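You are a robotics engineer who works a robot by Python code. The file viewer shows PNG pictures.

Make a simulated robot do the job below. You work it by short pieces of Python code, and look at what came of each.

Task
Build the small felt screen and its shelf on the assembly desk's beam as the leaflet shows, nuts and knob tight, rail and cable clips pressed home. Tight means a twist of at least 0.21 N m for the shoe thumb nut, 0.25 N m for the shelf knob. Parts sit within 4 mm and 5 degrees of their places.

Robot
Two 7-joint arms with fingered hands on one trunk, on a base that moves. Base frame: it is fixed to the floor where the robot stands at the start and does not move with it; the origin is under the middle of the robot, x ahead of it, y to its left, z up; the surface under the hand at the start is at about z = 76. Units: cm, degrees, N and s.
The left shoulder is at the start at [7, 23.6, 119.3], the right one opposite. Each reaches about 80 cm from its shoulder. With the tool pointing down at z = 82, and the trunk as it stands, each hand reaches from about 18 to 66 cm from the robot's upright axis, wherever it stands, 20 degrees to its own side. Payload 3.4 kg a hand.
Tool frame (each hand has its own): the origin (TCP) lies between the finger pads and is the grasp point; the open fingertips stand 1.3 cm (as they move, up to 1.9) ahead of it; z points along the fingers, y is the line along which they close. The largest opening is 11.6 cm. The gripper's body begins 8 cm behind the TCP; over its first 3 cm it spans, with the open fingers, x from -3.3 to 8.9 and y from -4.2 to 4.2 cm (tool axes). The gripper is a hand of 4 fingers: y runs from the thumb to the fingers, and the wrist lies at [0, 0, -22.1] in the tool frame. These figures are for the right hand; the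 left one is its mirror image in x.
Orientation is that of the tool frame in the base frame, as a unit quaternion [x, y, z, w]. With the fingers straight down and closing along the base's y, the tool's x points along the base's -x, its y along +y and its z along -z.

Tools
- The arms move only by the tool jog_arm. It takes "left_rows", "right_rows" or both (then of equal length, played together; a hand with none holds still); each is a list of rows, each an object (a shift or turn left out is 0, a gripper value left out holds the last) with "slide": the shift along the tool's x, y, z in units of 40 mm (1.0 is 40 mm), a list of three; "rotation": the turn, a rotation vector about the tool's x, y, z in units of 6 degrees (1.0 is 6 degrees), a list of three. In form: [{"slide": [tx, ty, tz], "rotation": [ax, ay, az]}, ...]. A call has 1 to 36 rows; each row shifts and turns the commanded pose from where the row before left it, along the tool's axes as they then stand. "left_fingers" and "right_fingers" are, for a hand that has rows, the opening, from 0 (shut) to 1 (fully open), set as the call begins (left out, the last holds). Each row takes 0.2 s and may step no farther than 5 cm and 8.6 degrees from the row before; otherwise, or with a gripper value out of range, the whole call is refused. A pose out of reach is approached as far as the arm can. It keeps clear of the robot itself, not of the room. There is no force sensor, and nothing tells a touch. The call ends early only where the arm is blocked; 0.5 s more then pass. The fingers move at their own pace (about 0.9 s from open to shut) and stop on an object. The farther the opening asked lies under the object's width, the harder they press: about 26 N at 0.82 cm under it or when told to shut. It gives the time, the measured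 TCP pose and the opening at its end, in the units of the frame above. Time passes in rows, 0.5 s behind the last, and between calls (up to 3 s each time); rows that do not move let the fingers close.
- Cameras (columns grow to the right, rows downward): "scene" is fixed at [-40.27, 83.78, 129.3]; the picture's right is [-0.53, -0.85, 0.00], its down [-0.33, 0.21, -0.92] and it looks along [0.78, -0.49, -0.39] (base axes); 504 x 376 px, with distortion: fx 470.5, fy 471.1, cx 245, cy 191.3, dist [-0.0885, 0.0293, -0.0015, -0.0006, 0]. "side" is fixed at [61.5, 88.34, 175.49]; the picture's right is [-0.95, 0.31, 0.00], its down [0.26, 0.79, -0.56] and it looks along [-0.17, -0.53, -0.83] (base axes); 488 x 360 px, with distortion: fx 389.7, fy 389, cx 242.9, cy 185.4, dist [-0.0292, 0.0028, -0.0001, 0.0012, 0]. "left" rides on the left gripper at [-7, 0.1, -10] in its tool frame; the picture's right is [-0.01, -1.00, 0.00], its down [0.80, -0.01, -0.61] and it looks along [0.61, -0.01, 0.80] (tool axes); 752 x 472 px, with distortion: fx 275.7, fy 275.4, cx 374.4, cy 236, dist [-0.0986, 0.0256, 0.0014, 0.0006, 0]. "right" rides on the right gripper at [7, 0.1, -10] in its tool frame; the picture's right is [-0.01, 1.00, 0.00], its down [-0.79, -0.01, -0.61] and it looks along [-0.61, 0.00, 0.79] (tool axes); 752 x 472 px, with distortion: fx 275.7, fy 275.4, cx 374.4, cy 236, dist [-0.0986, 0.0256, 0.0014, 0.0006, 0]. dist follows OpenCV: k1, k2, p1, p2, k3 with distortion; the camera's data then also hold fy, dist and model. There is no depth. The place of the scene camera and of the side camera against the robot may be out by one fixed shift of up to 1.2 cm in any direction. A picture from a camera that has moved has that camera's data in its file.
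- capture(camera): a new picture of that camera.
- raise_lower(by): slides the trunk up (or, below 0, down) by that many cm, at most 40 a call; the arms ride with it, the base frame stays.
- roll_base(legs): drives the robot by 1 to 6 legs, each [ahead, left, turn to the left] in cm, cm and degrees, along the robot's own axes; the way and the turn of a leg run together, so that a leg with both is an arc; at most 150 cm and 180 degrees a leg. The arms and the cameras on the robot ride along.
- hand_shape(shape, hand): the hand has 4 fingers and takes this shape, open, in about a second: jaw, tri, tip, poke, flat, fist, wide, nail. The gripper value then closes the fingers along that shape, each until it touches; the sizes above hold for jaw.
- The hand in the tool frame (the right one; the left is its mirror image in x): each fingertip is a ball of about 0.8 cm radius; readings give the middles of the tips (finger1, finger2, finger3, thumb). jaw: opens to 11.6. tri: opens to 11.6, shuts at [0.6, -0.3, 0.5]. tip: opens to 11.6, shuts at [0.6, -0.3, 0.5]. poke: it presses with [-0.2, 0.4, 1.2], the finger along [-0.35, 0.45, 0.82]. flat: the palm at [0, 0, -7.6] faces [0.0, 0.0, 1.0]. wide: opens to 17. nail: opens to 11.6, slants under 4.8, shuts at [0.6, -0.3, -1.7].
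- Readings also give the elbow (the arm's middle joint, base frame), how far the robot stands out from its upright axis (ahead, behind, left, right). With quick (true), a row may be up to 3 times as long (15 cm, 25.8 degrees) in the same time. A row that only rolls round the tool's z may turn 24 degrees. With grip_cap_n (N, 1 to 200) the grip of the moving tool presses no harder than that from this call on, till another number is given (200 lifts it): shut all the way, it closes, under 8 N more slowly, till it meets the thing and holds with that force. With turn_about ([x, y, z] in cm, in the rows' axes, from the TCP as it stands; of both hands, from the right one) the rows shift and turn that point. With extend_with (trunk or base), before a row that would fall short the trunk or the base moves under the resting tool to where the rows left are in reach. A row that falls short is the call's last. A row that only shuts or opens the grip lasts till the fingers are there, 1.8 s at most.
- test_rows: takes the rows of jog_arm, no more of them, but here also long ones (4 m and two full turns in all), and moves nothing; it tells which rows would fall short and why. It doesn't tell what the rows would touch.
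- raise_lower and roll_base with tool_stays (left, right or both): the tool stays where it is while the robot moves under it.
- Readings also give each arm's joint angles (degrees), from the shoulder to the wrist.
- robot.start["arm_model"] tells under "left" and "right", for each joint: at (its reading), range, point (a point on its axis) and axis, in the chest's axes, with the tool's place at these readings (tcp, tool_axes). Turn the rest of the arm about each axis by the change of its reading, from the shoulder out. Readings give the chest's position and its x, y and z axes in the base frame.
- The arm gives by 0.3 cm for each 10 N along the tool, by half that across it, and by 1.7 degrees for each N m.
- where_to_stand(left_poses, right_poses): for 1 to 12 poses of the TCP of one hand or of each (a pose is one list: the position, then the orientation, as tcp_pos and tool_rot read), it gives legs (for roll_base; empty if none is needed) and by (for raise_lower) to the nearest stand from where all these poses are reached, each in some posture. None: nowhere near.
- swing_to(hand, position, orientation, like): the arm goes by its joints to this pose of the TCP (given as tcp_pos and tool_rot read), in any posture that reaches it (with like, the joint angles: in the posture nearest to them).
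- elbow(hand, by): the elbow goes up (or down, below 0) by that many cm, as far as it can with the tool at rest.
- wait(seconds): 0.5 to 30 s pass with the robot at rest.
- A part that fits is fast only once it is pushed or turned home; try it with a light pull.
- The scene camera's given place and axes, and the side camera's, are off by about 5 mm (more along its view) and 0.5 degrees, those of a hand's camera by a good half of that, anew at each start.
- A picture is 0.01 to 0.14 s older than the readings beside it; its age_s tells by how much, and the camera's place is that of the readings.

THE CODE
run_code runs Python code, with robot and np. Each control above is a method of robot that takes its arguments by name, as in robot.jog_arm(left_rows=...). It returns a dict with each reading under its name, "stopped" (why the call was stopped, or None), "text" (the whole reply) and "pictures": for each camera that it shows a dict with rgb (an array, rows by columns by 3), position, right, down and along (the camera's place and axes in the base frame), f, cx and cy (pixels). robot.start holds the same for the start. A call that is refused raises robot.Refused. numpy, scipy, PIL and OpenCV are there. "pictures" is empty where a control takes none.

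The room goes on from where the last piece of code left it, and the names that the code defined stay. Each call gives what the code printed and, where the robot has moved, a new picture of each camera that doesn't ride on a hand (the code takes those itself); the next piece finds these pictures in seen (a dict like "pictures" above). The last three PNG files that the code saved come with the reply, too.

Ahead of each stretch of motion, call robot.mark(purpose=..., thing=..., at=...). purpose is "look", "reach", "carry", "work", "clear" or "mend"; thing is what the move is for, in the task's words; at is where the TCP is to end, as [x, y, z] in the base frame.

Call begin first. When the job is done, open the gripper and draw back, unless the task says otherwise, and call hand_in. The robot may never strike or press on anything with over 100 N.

Request:
begin()

```text
The code runs in /workdir/runs/start0.
time_s: 0.0
left_tcp_pos: [54.28, 21.15, 111.61]
left_tool_rot: [0.0, 1.0, 0.0, -0.001]
left_width: 11.58
left_shape: jaw
left_fingertips: [[-1.93, 6.64, 0.48], [1.91, 6.56, 0.44], [1.95, -6.62, 0.51], [-1.9, -6.6, 0.51]]
left_joint angles: [101.3, 36.6, -80.7, 75.7, -84.9, 107.7, -49.4]
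left_elbow: [30.34, 37.46, 124.63]
right_tcp_pos: [37.02, -17.81, 112.7]
right_tool_rot: [0.0, 1.0, -0.001, -0.001]
right_width: 11.58
right_shape: jaw
right_fingertips: [[1.95, 6.59, 0.49], [-1.89, 6.57, 0.49], [-1.86, -6.62, 0.54], [1.9, -6.54, 0.52]]
right_joint angles: [-12.4, 146.5, 33.2, 119.5, -36.6, 72.4, 134.6]
right_elbow: [14.27, -37.46, 141.87]
trunk travel left (down, up): [-70.0, 24.0]
robot x, y, heading: [0.1, -0.18, -0.2]
stands out: [63.7, 26.3, 44.6, 44.7]
chest position: [0.35, 0.03, 119.28]
chest axes: [[1.0, 0.0, -0.0026], [0.0, 1.0, -0.0001], [0.0026, 0.0001, 1.0]]
at 0 s; pictures: scene, side
```

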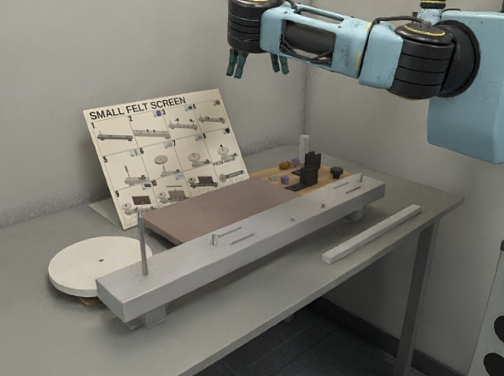

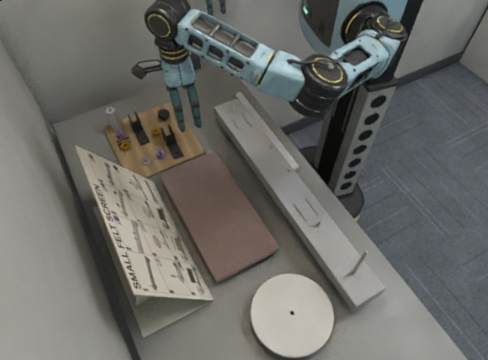

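```python
import cv2, json, os
from PIL import Image
print(robot.start.keys())
print(robot.start['arm_model'])
def save(p,name,scale=1,crop=None):
    im=p['rgb'] if isinstance(p,dict) else p
    if crop is not None:
        x0,y0,x1,y1=crop; im=im[y0:y1,x0:x1]
    if scale!=1: im=cv2.resize(im,None,fx=scale,fy=scale,interpolation=cv2.INTER_CUBIC)
    Image.fromarray(im).save(name)
r=robot.capture(camera='left'); print(r.keys()); L0=r['pictures']['left']; print({k:v for k,v in L0.items() if k!='rgb'})
r=robot.capture(camera='right'); R0=r['pictures']['right']
save(L0,'L0.png',2); save(R0,'R0.png',2)
S0=robot.start['pictures']['scene']; D0=robot.start['pictures']['side']
save(S0,'S0.png',3)
```

```text
dict_keys(['stopped', 'text', 'time_s', 'left_tcp_pos', 'left_tool_rot', 'left_width', 'left_shape', 'left_fingertips', 'left_joint angles', 'left_elbow', 'right_tcp_pos', 'right_tool_rot', 'right_width', 'right_shape', 'right_fingertips', 'right_joint angles', 'right_elbow', 'trunk travel left (down, up)', 'robot x, y, heading', 'stands out', 'chest position', 'chest axes', 'pictures', 'arm_model'])
{'left': {'at': [101.35, 36.63, -80.72, 75.69, -84.92, 107.65, -49.38], 'range': [[-66.0, 170.0], [-23.0, 147.0], [-147.0, 147.0], [2.0, 144.0], [-164.0, 164.0], [-115.0, 115.0], [-172.0, 172.0]], 'point': [[6.69, 16.91, 0.03], [6.69, 23.6, 0.03], [13.14, 28.49, 1.34], [29.76, 37.65, 5.2], [38.57, 33.84, 8.42], [53.48, 21.05, 14.74], [53.5, 21.05, 9.24]], 'axis': [[0.0, -1.0, -0.0001], [-0.1994, -0.0001, 0.9799], [-0.7864, -0.5967, -0.1601], [0.291, -0.1293, -0.9479], [-0.7224, 0.62, -0.3063], [0.6506, 0.7594, 0.0027], [-0.0042, 0.0, 1.0]], 'slides': [False, False, False, False, False, False, False], 'tcp': [53.57, 21.05, -7.4], 'tool_axes': [[-1.0, -0.0005, -0.0042], [-0.0005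, 1.0, 0.0], [0.0042, 0.0, -1.0]]}, 'right': {'at': [-12.39, 146.51, 33.24, 119.53, -36.6, 72.42, 134.57], 'range': [[-66.0, 170.0], [-23.0, 147.0], [-147.0, 147.0], [2.0, 144.0], [-164.0, 164.0], [-115.0, 115.0], [-172.0, 172.0]], 'point': [[6.69, -16.93, 0.03], [6.69, -23.62, 0.02], [8.14, -28.15, 6.71], [14.05, -37.4, 22.65], [22.34, -31.63, 21.95], [36.37, -17.81, 15.79], [36.39, -17.8, 10.29]], 'axis': [[0.0, -1.0, -0.0001], [-0.9773, 0.0, 0.212], [0.1769, -0.5518, 0.815], [-0.4378, 0.6975, 0.5673], [0.6799, 0.6697, -0.2988], [-0.7022, 0.712, -0.0021], [0.0039, 0.0009, -1.0]], 'slides': [False, False, False, False, False, False, False], 'tcp': [36.46, -17.79, -6.36], 'tool_axes': [[-1.0, -0.0007, -0.0039], [-0.0007, 1.0, 0.0009], [0.0039, 0.0009, -1.0]]}}
dict_keys(['stopped', 'text', 'taken', 'pictures'])
{'position': array([ 61.07,  21.03, 121.66]), 'right': array([ 9.7e-03, -1.0e+00,  2.0e-04]), 'down': array([-0.7934, -0.0076,  0.6086]), 'along': array([-0.6086, -0.0062, -0.7935]), 'f': 275.7, 'cx': 374.4, 'cy': 236.0, 'fy': 275.4, 'dist': array([-0.0986,  0.0256,  0.0014,  0.0006,  0.    ]), 'model': 'radial', 'age_s': 0.13}
at 0 s; pictures: L0.png, R0.png, S0.png
```

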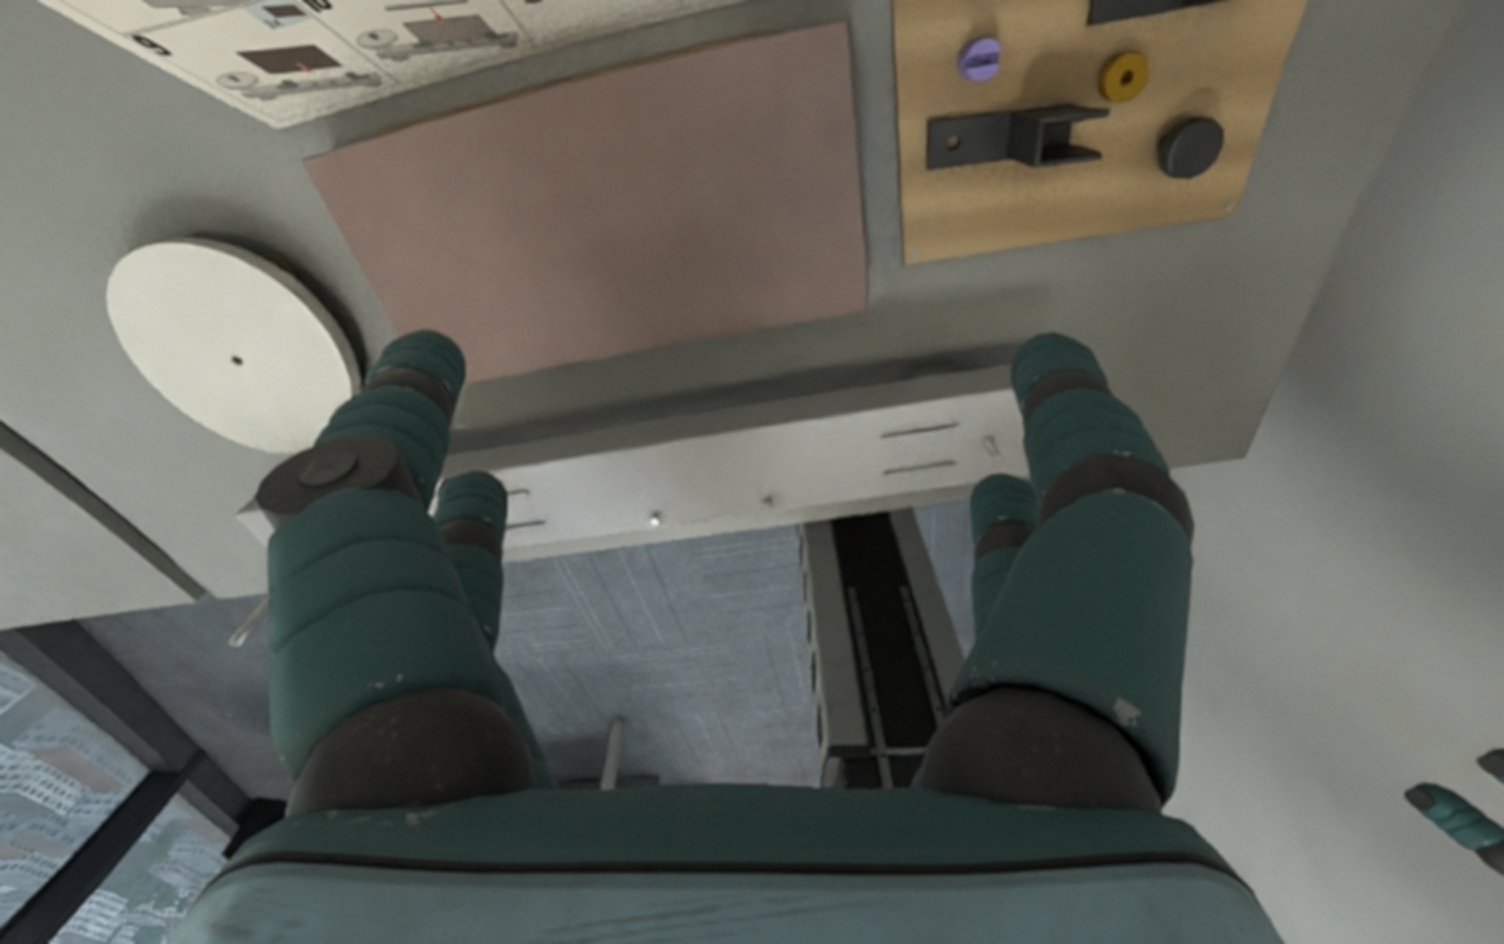

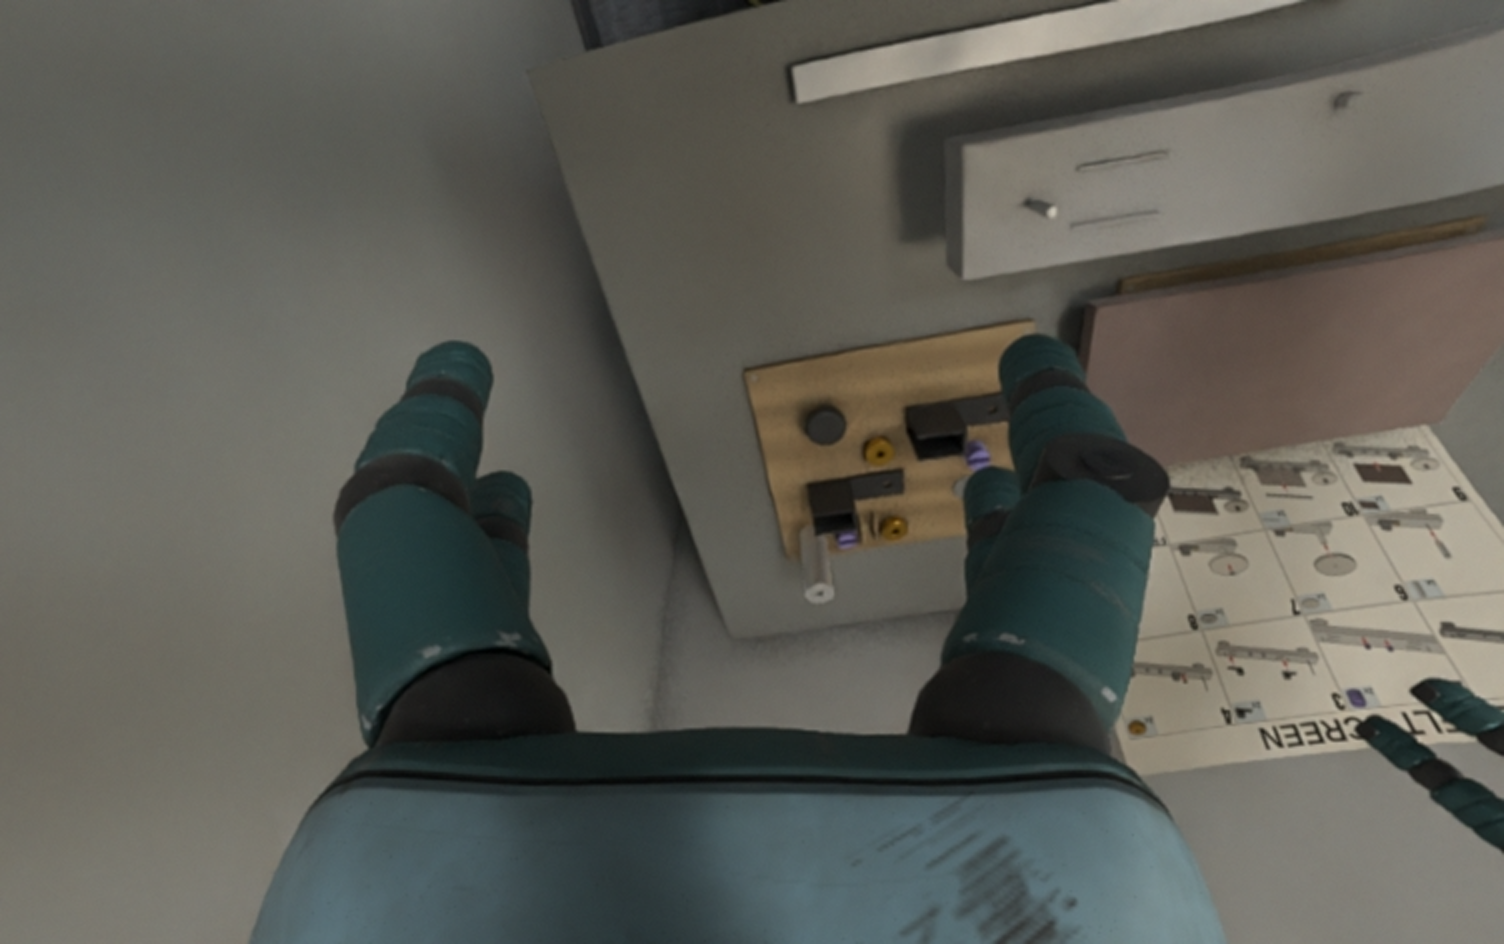

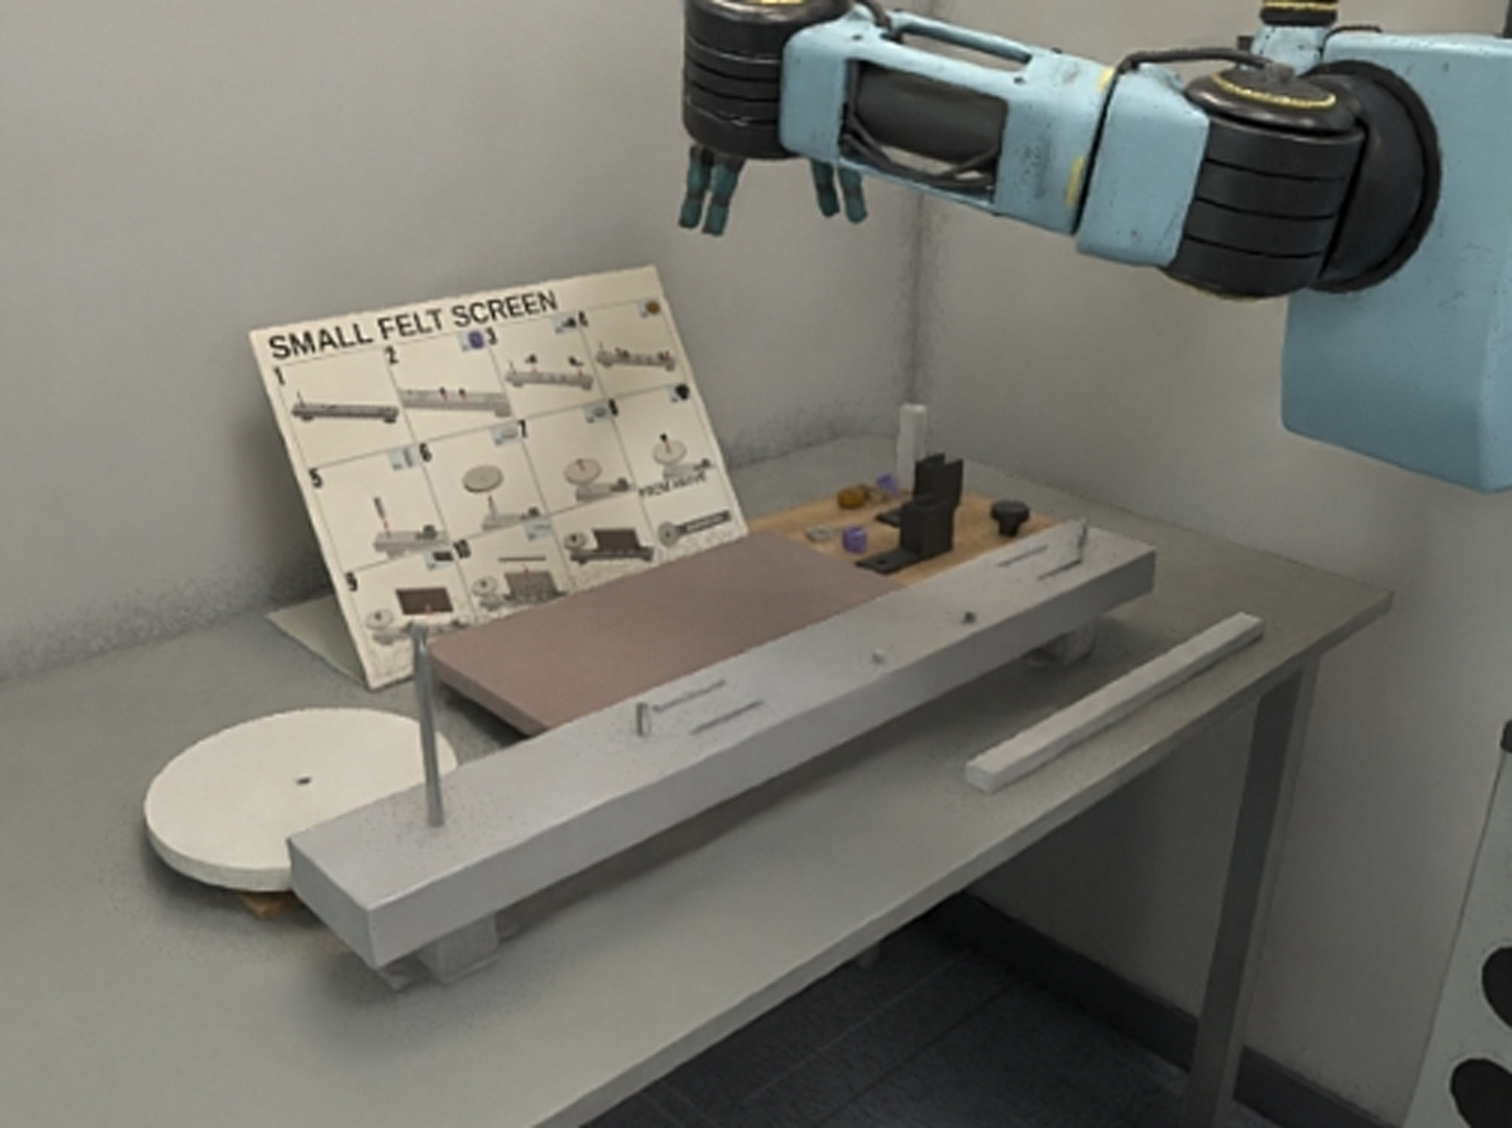

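```python
def cap(c): return robot.capture(camera=c)['pictures'][c]
a=[cap('scene')['rgb'].astype(float) for i in range(4)]
print([np.abs(a[0]-x).mean() for x in a])
save(S0,'a.png',8,(75,80,260,235))
save(D0,'b.png',3)
save(R0,'c.png',4,(520,180,752,400))
```

```text
[np.float64(0.0), np.float64(1.2945144517617921), np.float64(1.3669403636158954), np.float64(1.3197381937408532)]
at 0 s; pictures: a.png, b.png, c.png
```

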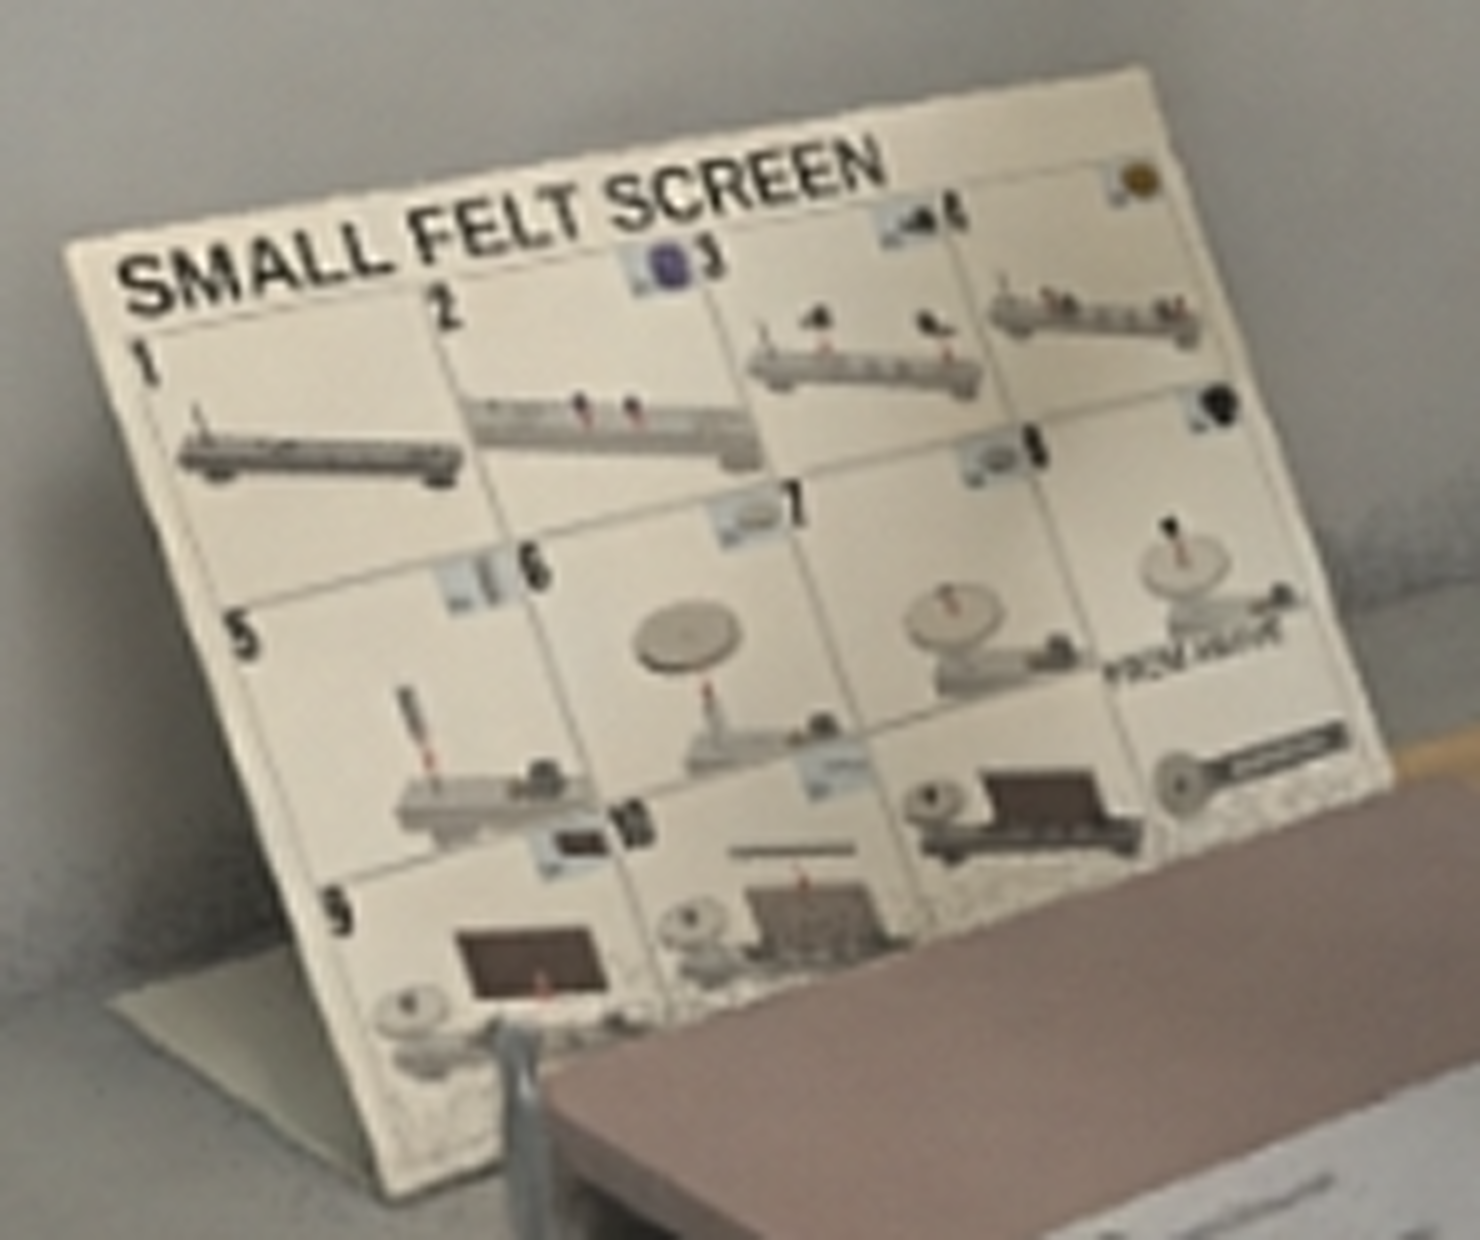

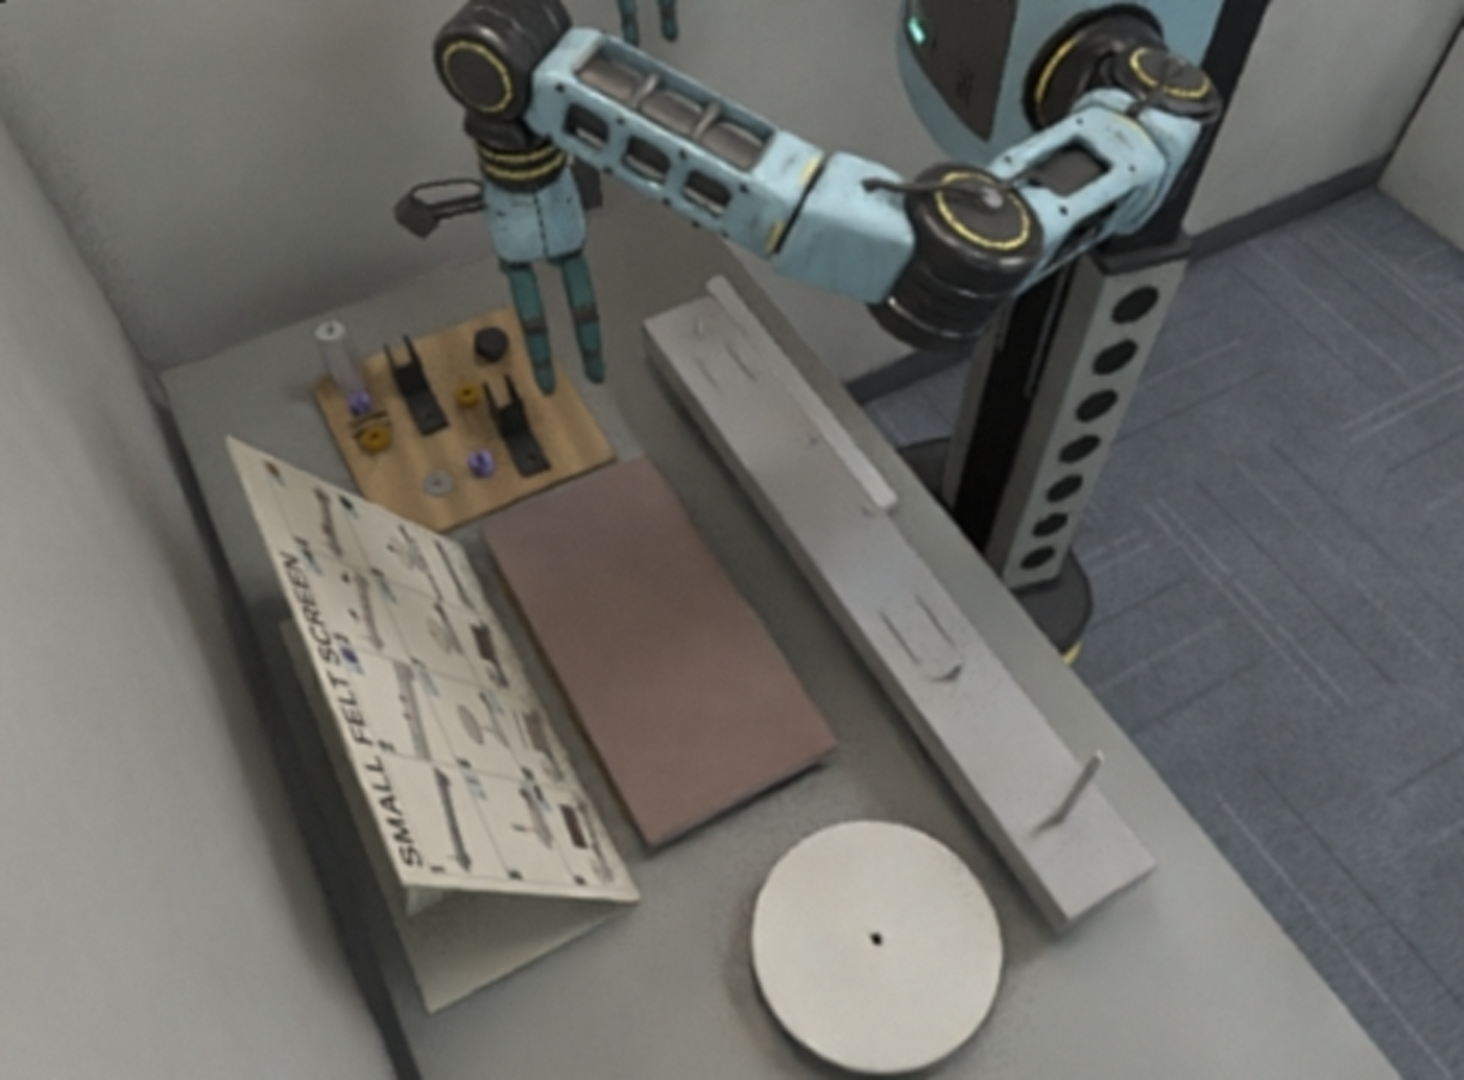

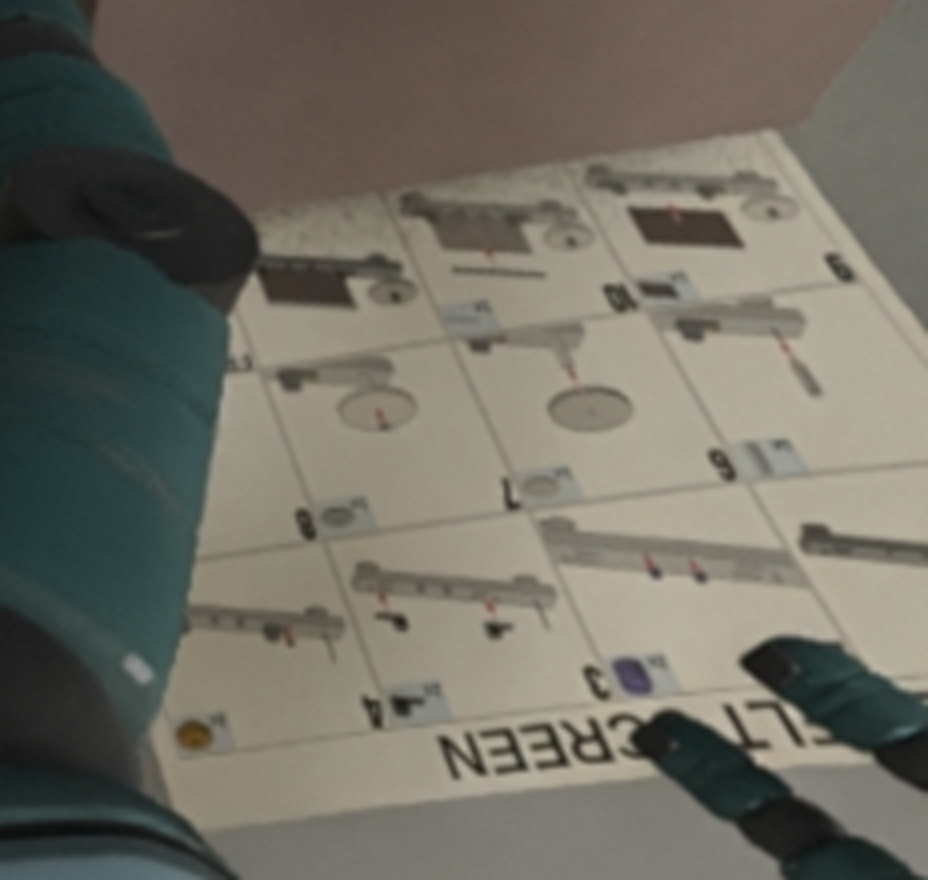

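```python
from scipy.spatial.transform import Rotation as Rot
from scipy.optimize import least_squares
np.set_printoptions(precision=2,suppress=True,linewidth=150)
def capn(c,n=6):
    ps=[cap(c) for i in range(n)]
    p=dict(ps[-1]); p['rgb']=np.clip(np.mean([q['rgb'].astype(float) for q in ps],0)+.5,0,255).astype(np.uint8); return p
def KK(p): return np.array([[p['f'],0,p['cx']],[0,p.get('fy',p['f']),p['cy']],[0,0,1.]])
def RR(p):
    M=np.array([p['right'],p['down'],p['along']],float); u,s,vt=np.linalg.svd(M); return u@vt
def proj(p,X):
    X=np.atleast_2d(np.array(X,float)); c=(X-p['position'])@RR(p).T
    uv,_=cv2.projectPoints(c.reshape(-1,1,3),np.zeros(3),np.zeros(3),KK(p),np.array(p['dist'],float)); return uv.reshape(-1,2)
def ray(p,uv):
    n=cv2.undistortPointsIter(np.array(uv,float).reshape(-1,1,2),KK(p),np.array(p['dist'],float),None,None,(cv2.TERM_CRITERIA_COUNT|cv2.TERM_CRITERIA_EPS,100,1e-10)).reshape(2)
    d=RR(p).T@np.array([n[0],n[1],1]); return d/np.linalg.norm(d)
def onz(p,uv,z):
    d=ray(p,uv); return p['position']+d*(z-p['position'][2])/d[2]
def tri(*obs):
    A=np.zeros((3,3));b=np.zeros(3)
    for p,uv in obs:
        d=ray(p,uv);M=np.eye(3)-np.outer(d,d);w=1/np.linalg.norm(np.array([45,10,80])-p['position'])**2*p['f']**2;A+=w*M;b+=w*M@p['position']
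    X=np.linalg.solve(A,b)
    return X,[np.round(proj(p,X)[0]-uv,1) for p,uv in obs]
def zoom(p,name,crop,scale,pts=None,grid=10,gamma=1.0,stretch=False):
    x0,y0,x1,y1=[int(v) for v in crop]; H,W=p['rgb'].shape[:2]; x0=max(x0,0);y0=max(y0,0);x1=min(x1,W);y1=min(y1,H)
    im=p['rgb'][y0:y1,x0:x1].astype(np.float32)
    if stretch:
        lo,hi=np.percentile(im,0.5),np.percentile(im,99.8); im=np.clip((im-lo)/(hi-lo),0,1)*255
    im=255*(im/255)**gamma
    im=np.clip(cv2.resize(im,None,fx=scale,fy=scale,interpolation=cv2.INTER_CUBIC),0,255).astype(np.uint8).copy()
    f=lambda u,v:(int(round((u-x0+.5)*scale-.5)),int(round((v-y0+.5)*scale-.5)))
    if grid:
        for u in range((x0//grid+1)*grid,x1,grid):
            a=f(u,y0)[0]; cv2.line(im,(a,0),(a,8),(255,255,0),1); cv2.putText(im,str(u),(a-12,20),0,.4,(255,255,0),1)
        for v in range((y0//grid+1)*grid,y1,grid):
            a=f(x0,v)[1]; cv2.line(im,(0,a),(8,a),(255,255,0),1); cv2.putText(im,str(v),(10,a+4),0,.4,(255,255,0),1)
        for u in range((x0//grid+1)*grid,x1,grid):
            for v in range((y0//grid+1)*grid,y1,grid): cv2.circle(im,f(u,v),1,(0,255,255),-1)
    if pts is not None:
        for u,v in pts:
            if abs(u)<3000 and abs(v)<3000: cv2.circle(im,f(u,v),2,(255,0,0),-1)
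    if name: Image.fromarray(im).save(name)
    return im
S0=capn('scene',10);D0=capn('side',10);L0=capn('left');R0=capn('right')
for p in (S0,D0,R0): print({k:v for k,v in p.items() if k!='rgb'})
zoom(R0,'a.png',(360,150,540,320),8,gamma=.7)
zoom(S0,'b.png',(240,120,400,230),9,gamma=.8)
zoom(D0,'c.png',(95,90,255,190),9,gamma=.8)
```

```text
{'position': array([-40.27,  83.78, 129.3 ]), 'right': array([-0.53, -0.85,  0.  ]), 'down': array([-0.33,  0.21, -0.92]), 'along': array([ 0.78, -0.49, -0.39]), 'f': 470.5, 'cx': 245.0, 'cy': 191.3, 'fy': 471.1, 'dist': array([-0.09,  0.03, -0.  , -0.  ,  0.  ]), 'model': 'radial', 'age_s': 0.129}
{'position': array([ 61.5 ,  88.34, 175.49]), 'right': array([-0.95,  0.31,  0.  ]), 'down': array([ 0.26,  0.79, -0.56]), 'along': array([-0.17, -0.53, -0.83]), 'f': 389.7, 'cx': 242.9, 'cy': 185.4, 'fy': 389.0, 'dist': array([-0.03,  0.  , -0.  ,  0.  ,  0.  ]), 'model': 'radial', 'age_s': 0.134}
{'position': array([ 30.  , -17.78, 122.73]), 'right': array([0.01, 1.  , 0.  ]), 'down': array([ 0.8 , -0.01,  0.6 ]), 'along': array([ 0.6, -0. , -0.8]), 'f': 275.7, 'cx': 374.4, 'cy': 236.0, 'fy': 275.4, 'dist': array([-0.1 ,  0.03,  0.  ,  0.  ,  0.  ]), 'model': 'radial', 'age_s': 0.131}
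at 0 s; pictures: a.png, b.png, c.png
```

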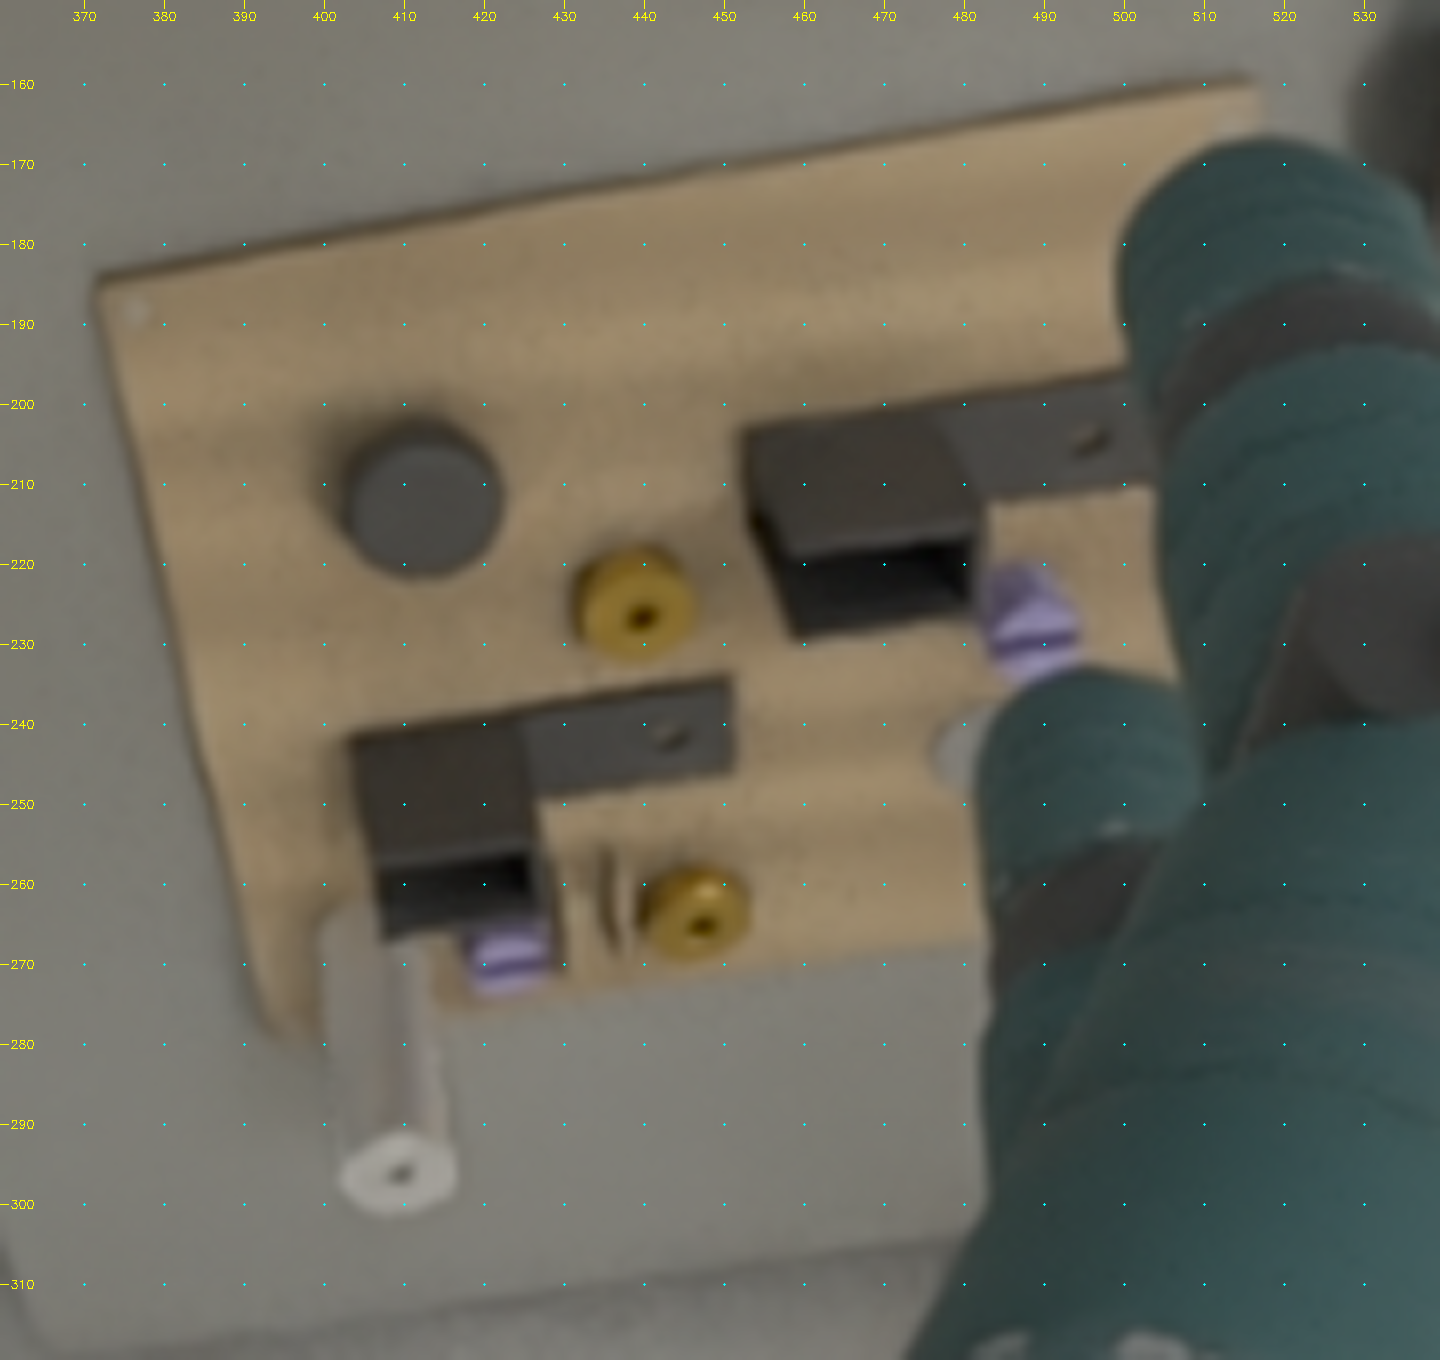

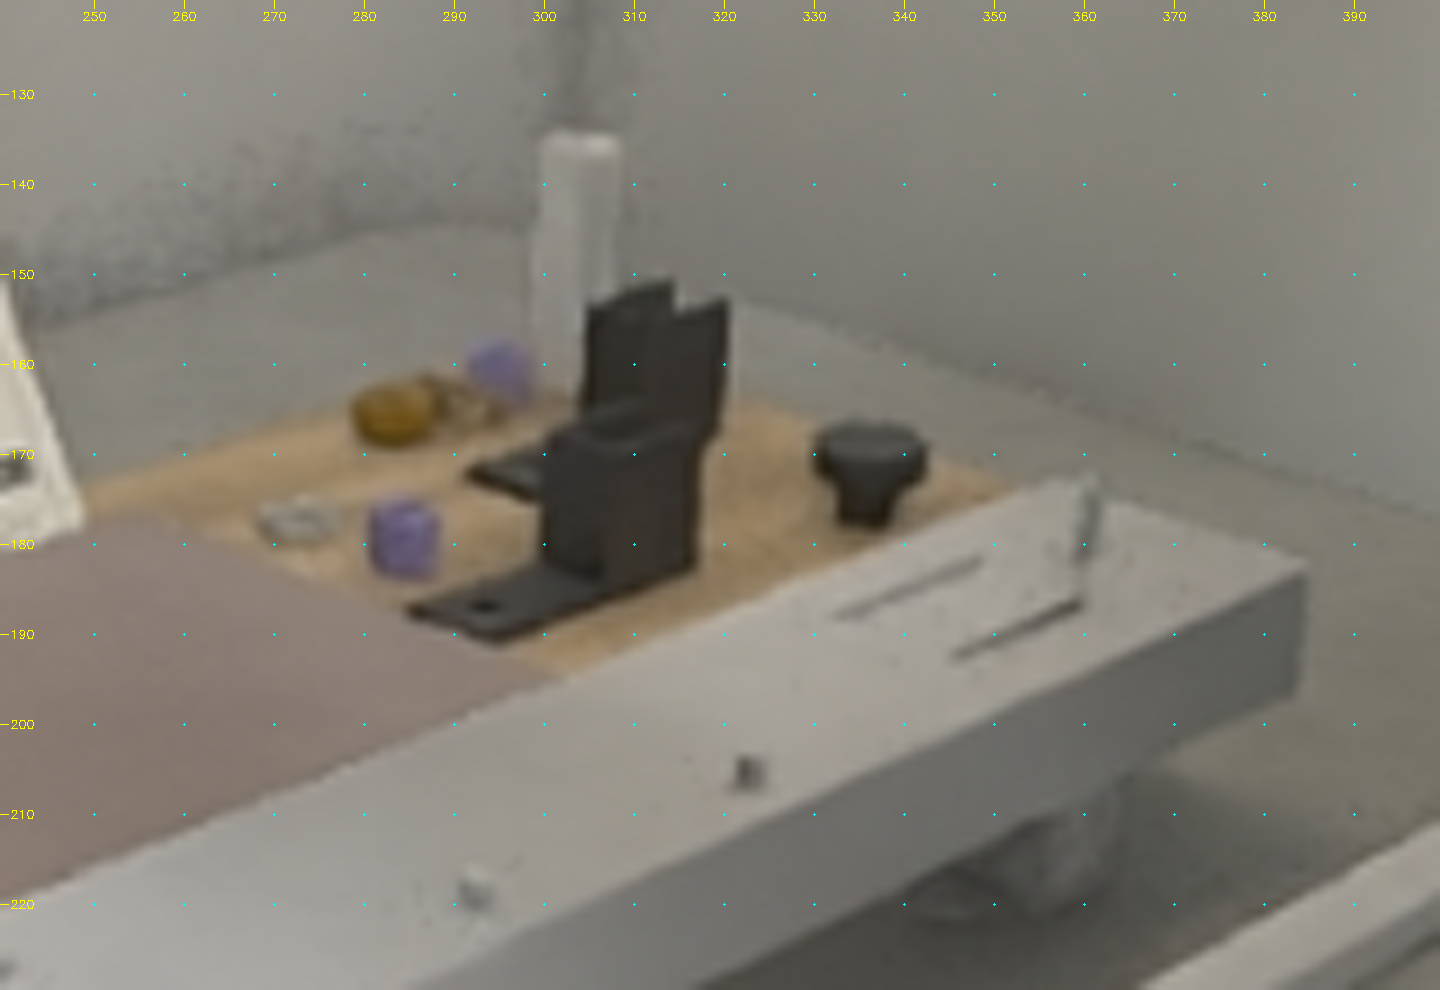

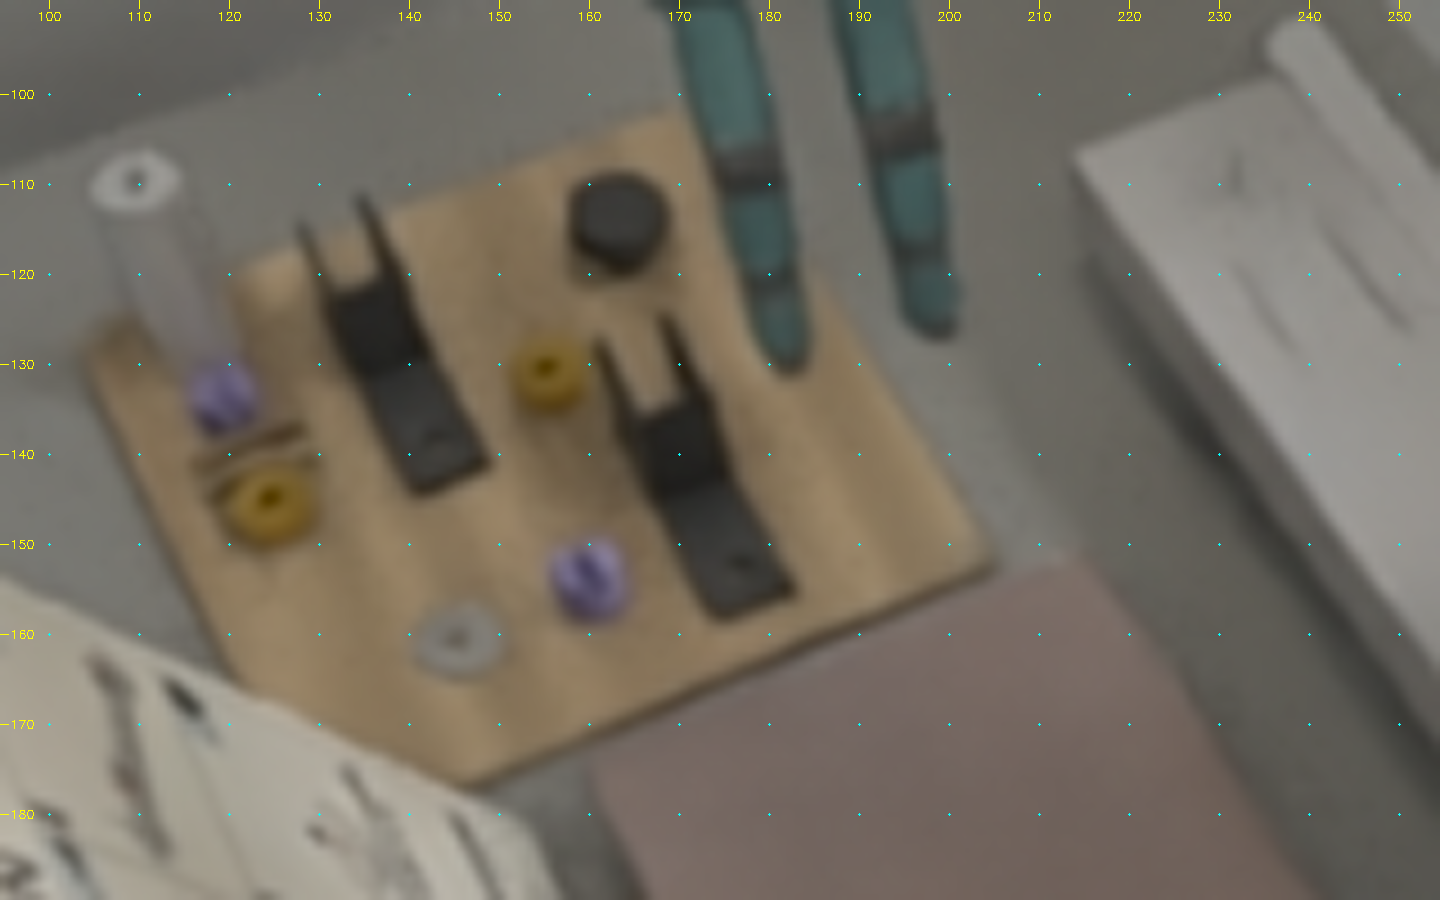

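```python
zoom(R0,'a.png',(380,0,752,170),4,grid=20,gamma=.9)
zoom(L0,'b.png',(40,0,660,340),2.5,grid=20,gamma=.9)
zoom(S0,'c.png',(30,160,440,340),3.7,grid=20,gamma=.9)
```

```text
at 0 s; pictures: a.png, b.png, c.png
```

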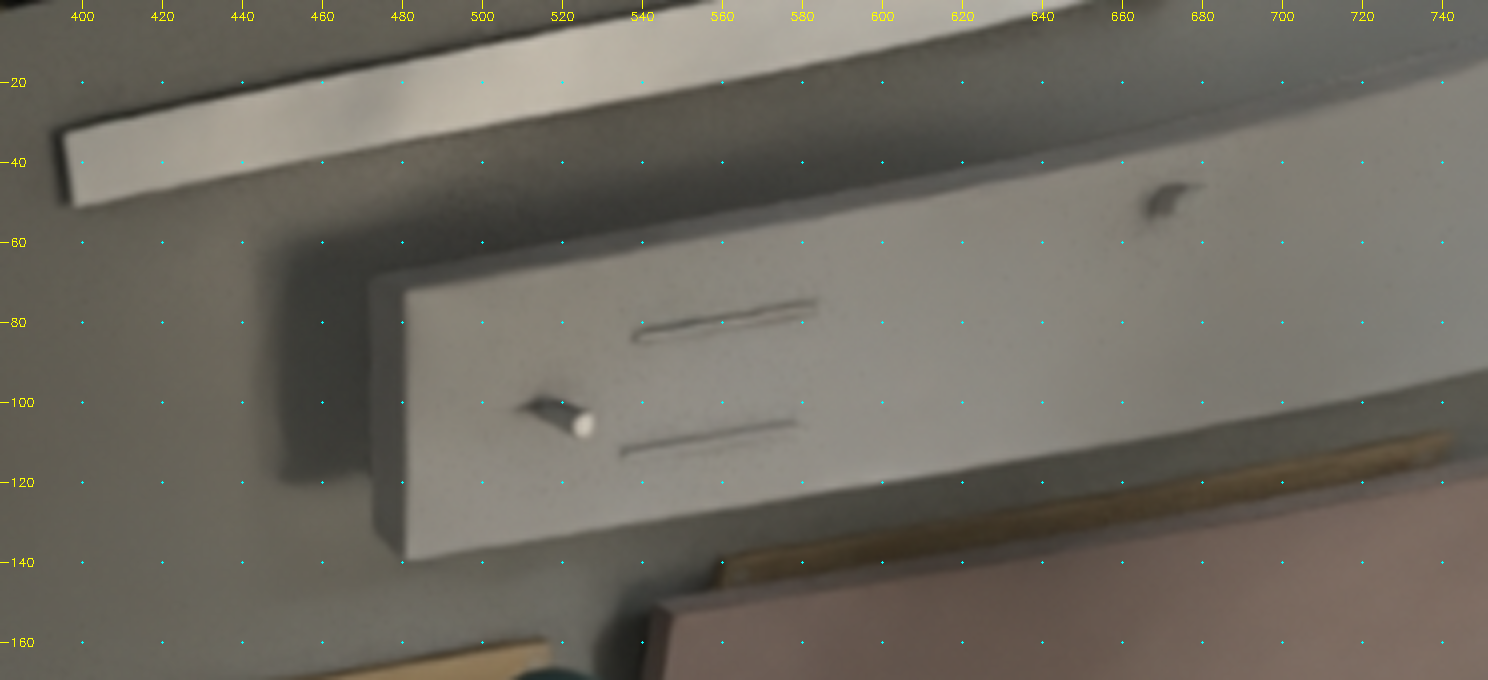

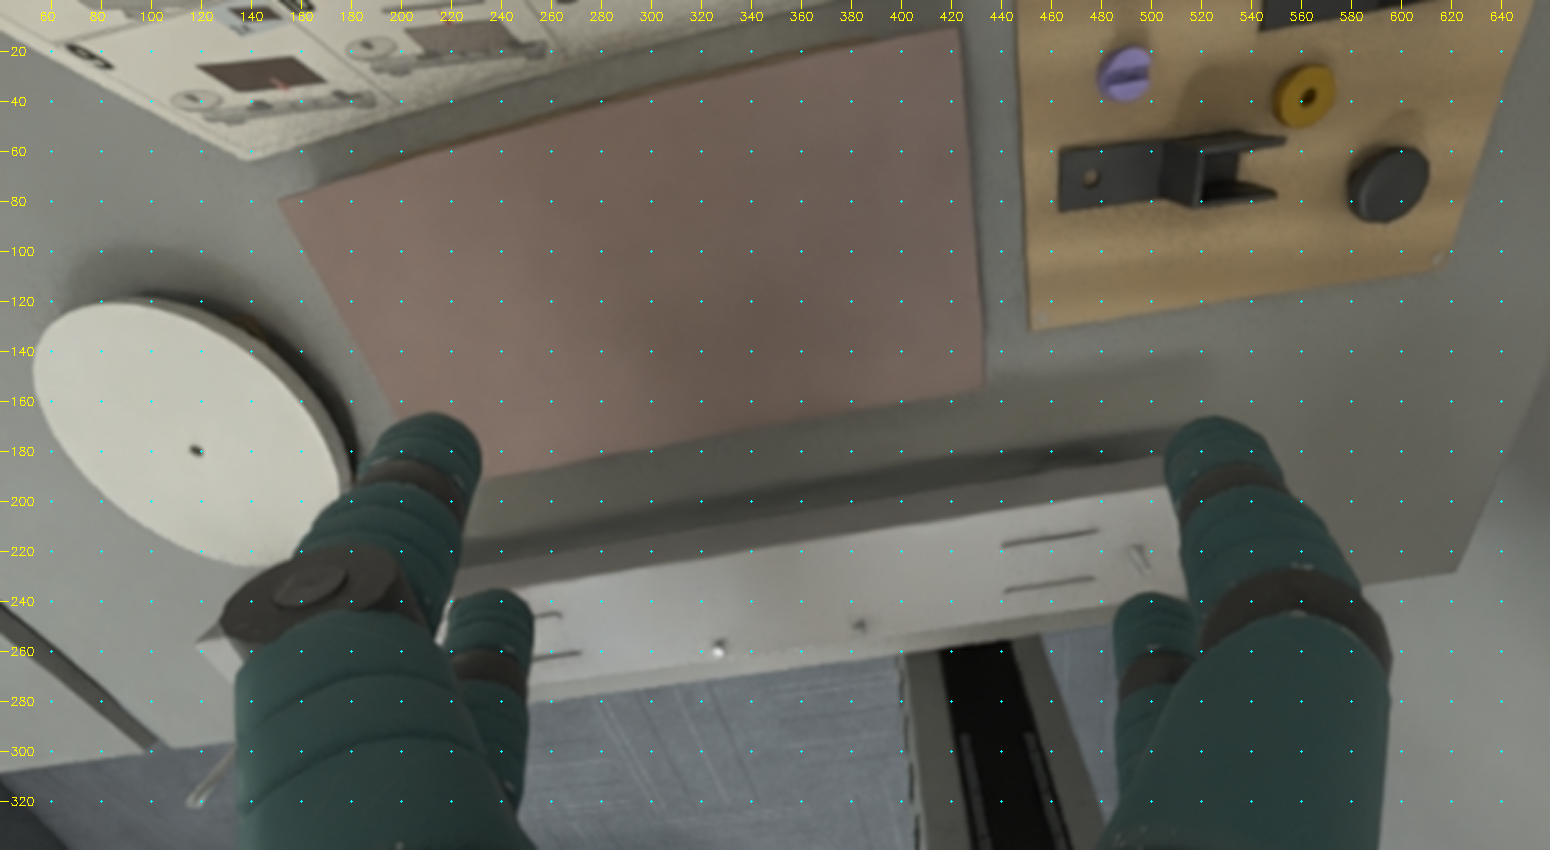

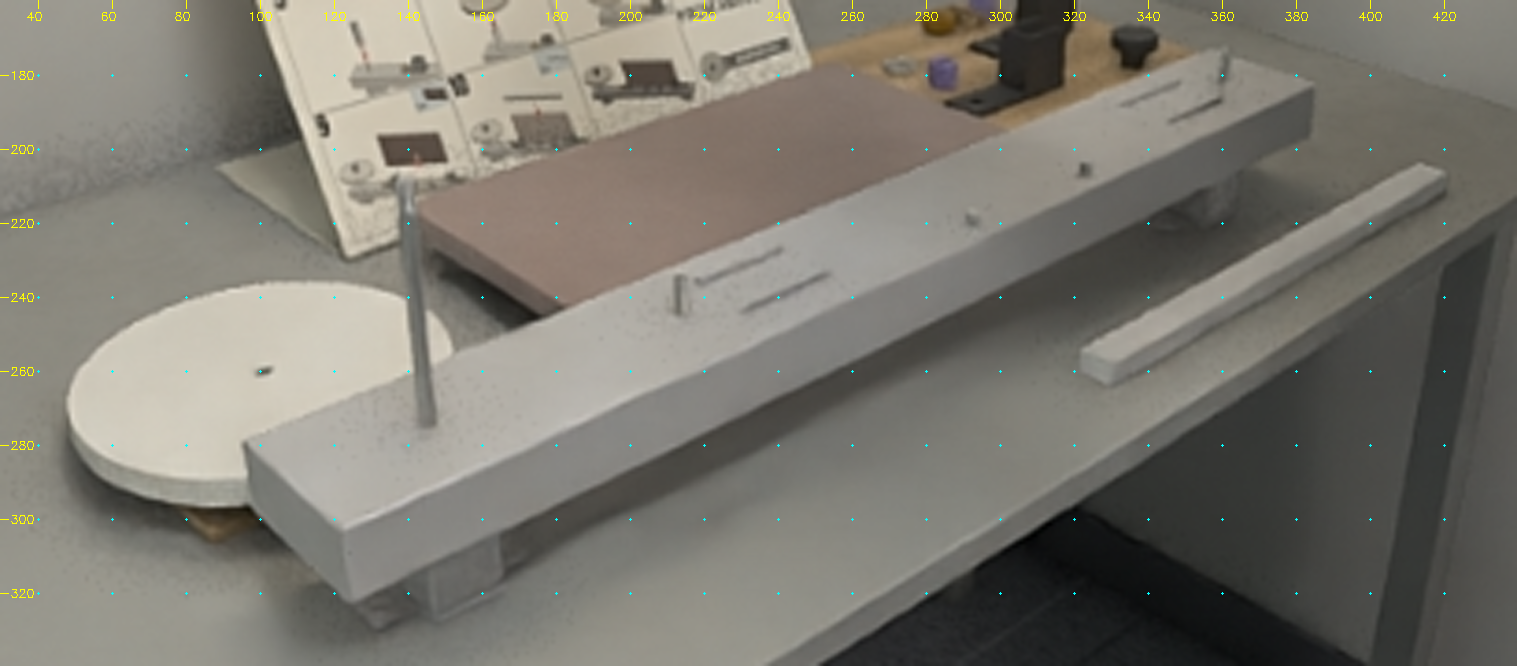

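```python
zoom(D0,'a.png',(140,80,400,360),5,grid=20,gamma=.9)
zoom(L0,'b.png',(410,0,660,260),5.5,grid=10,gamma=.8)
zoom(S0,'c.png',(40,195,280,335),6,grid=10,gamma=.9)
```

```text
at 0 s; pictures: a.png, b.png, c.png
```

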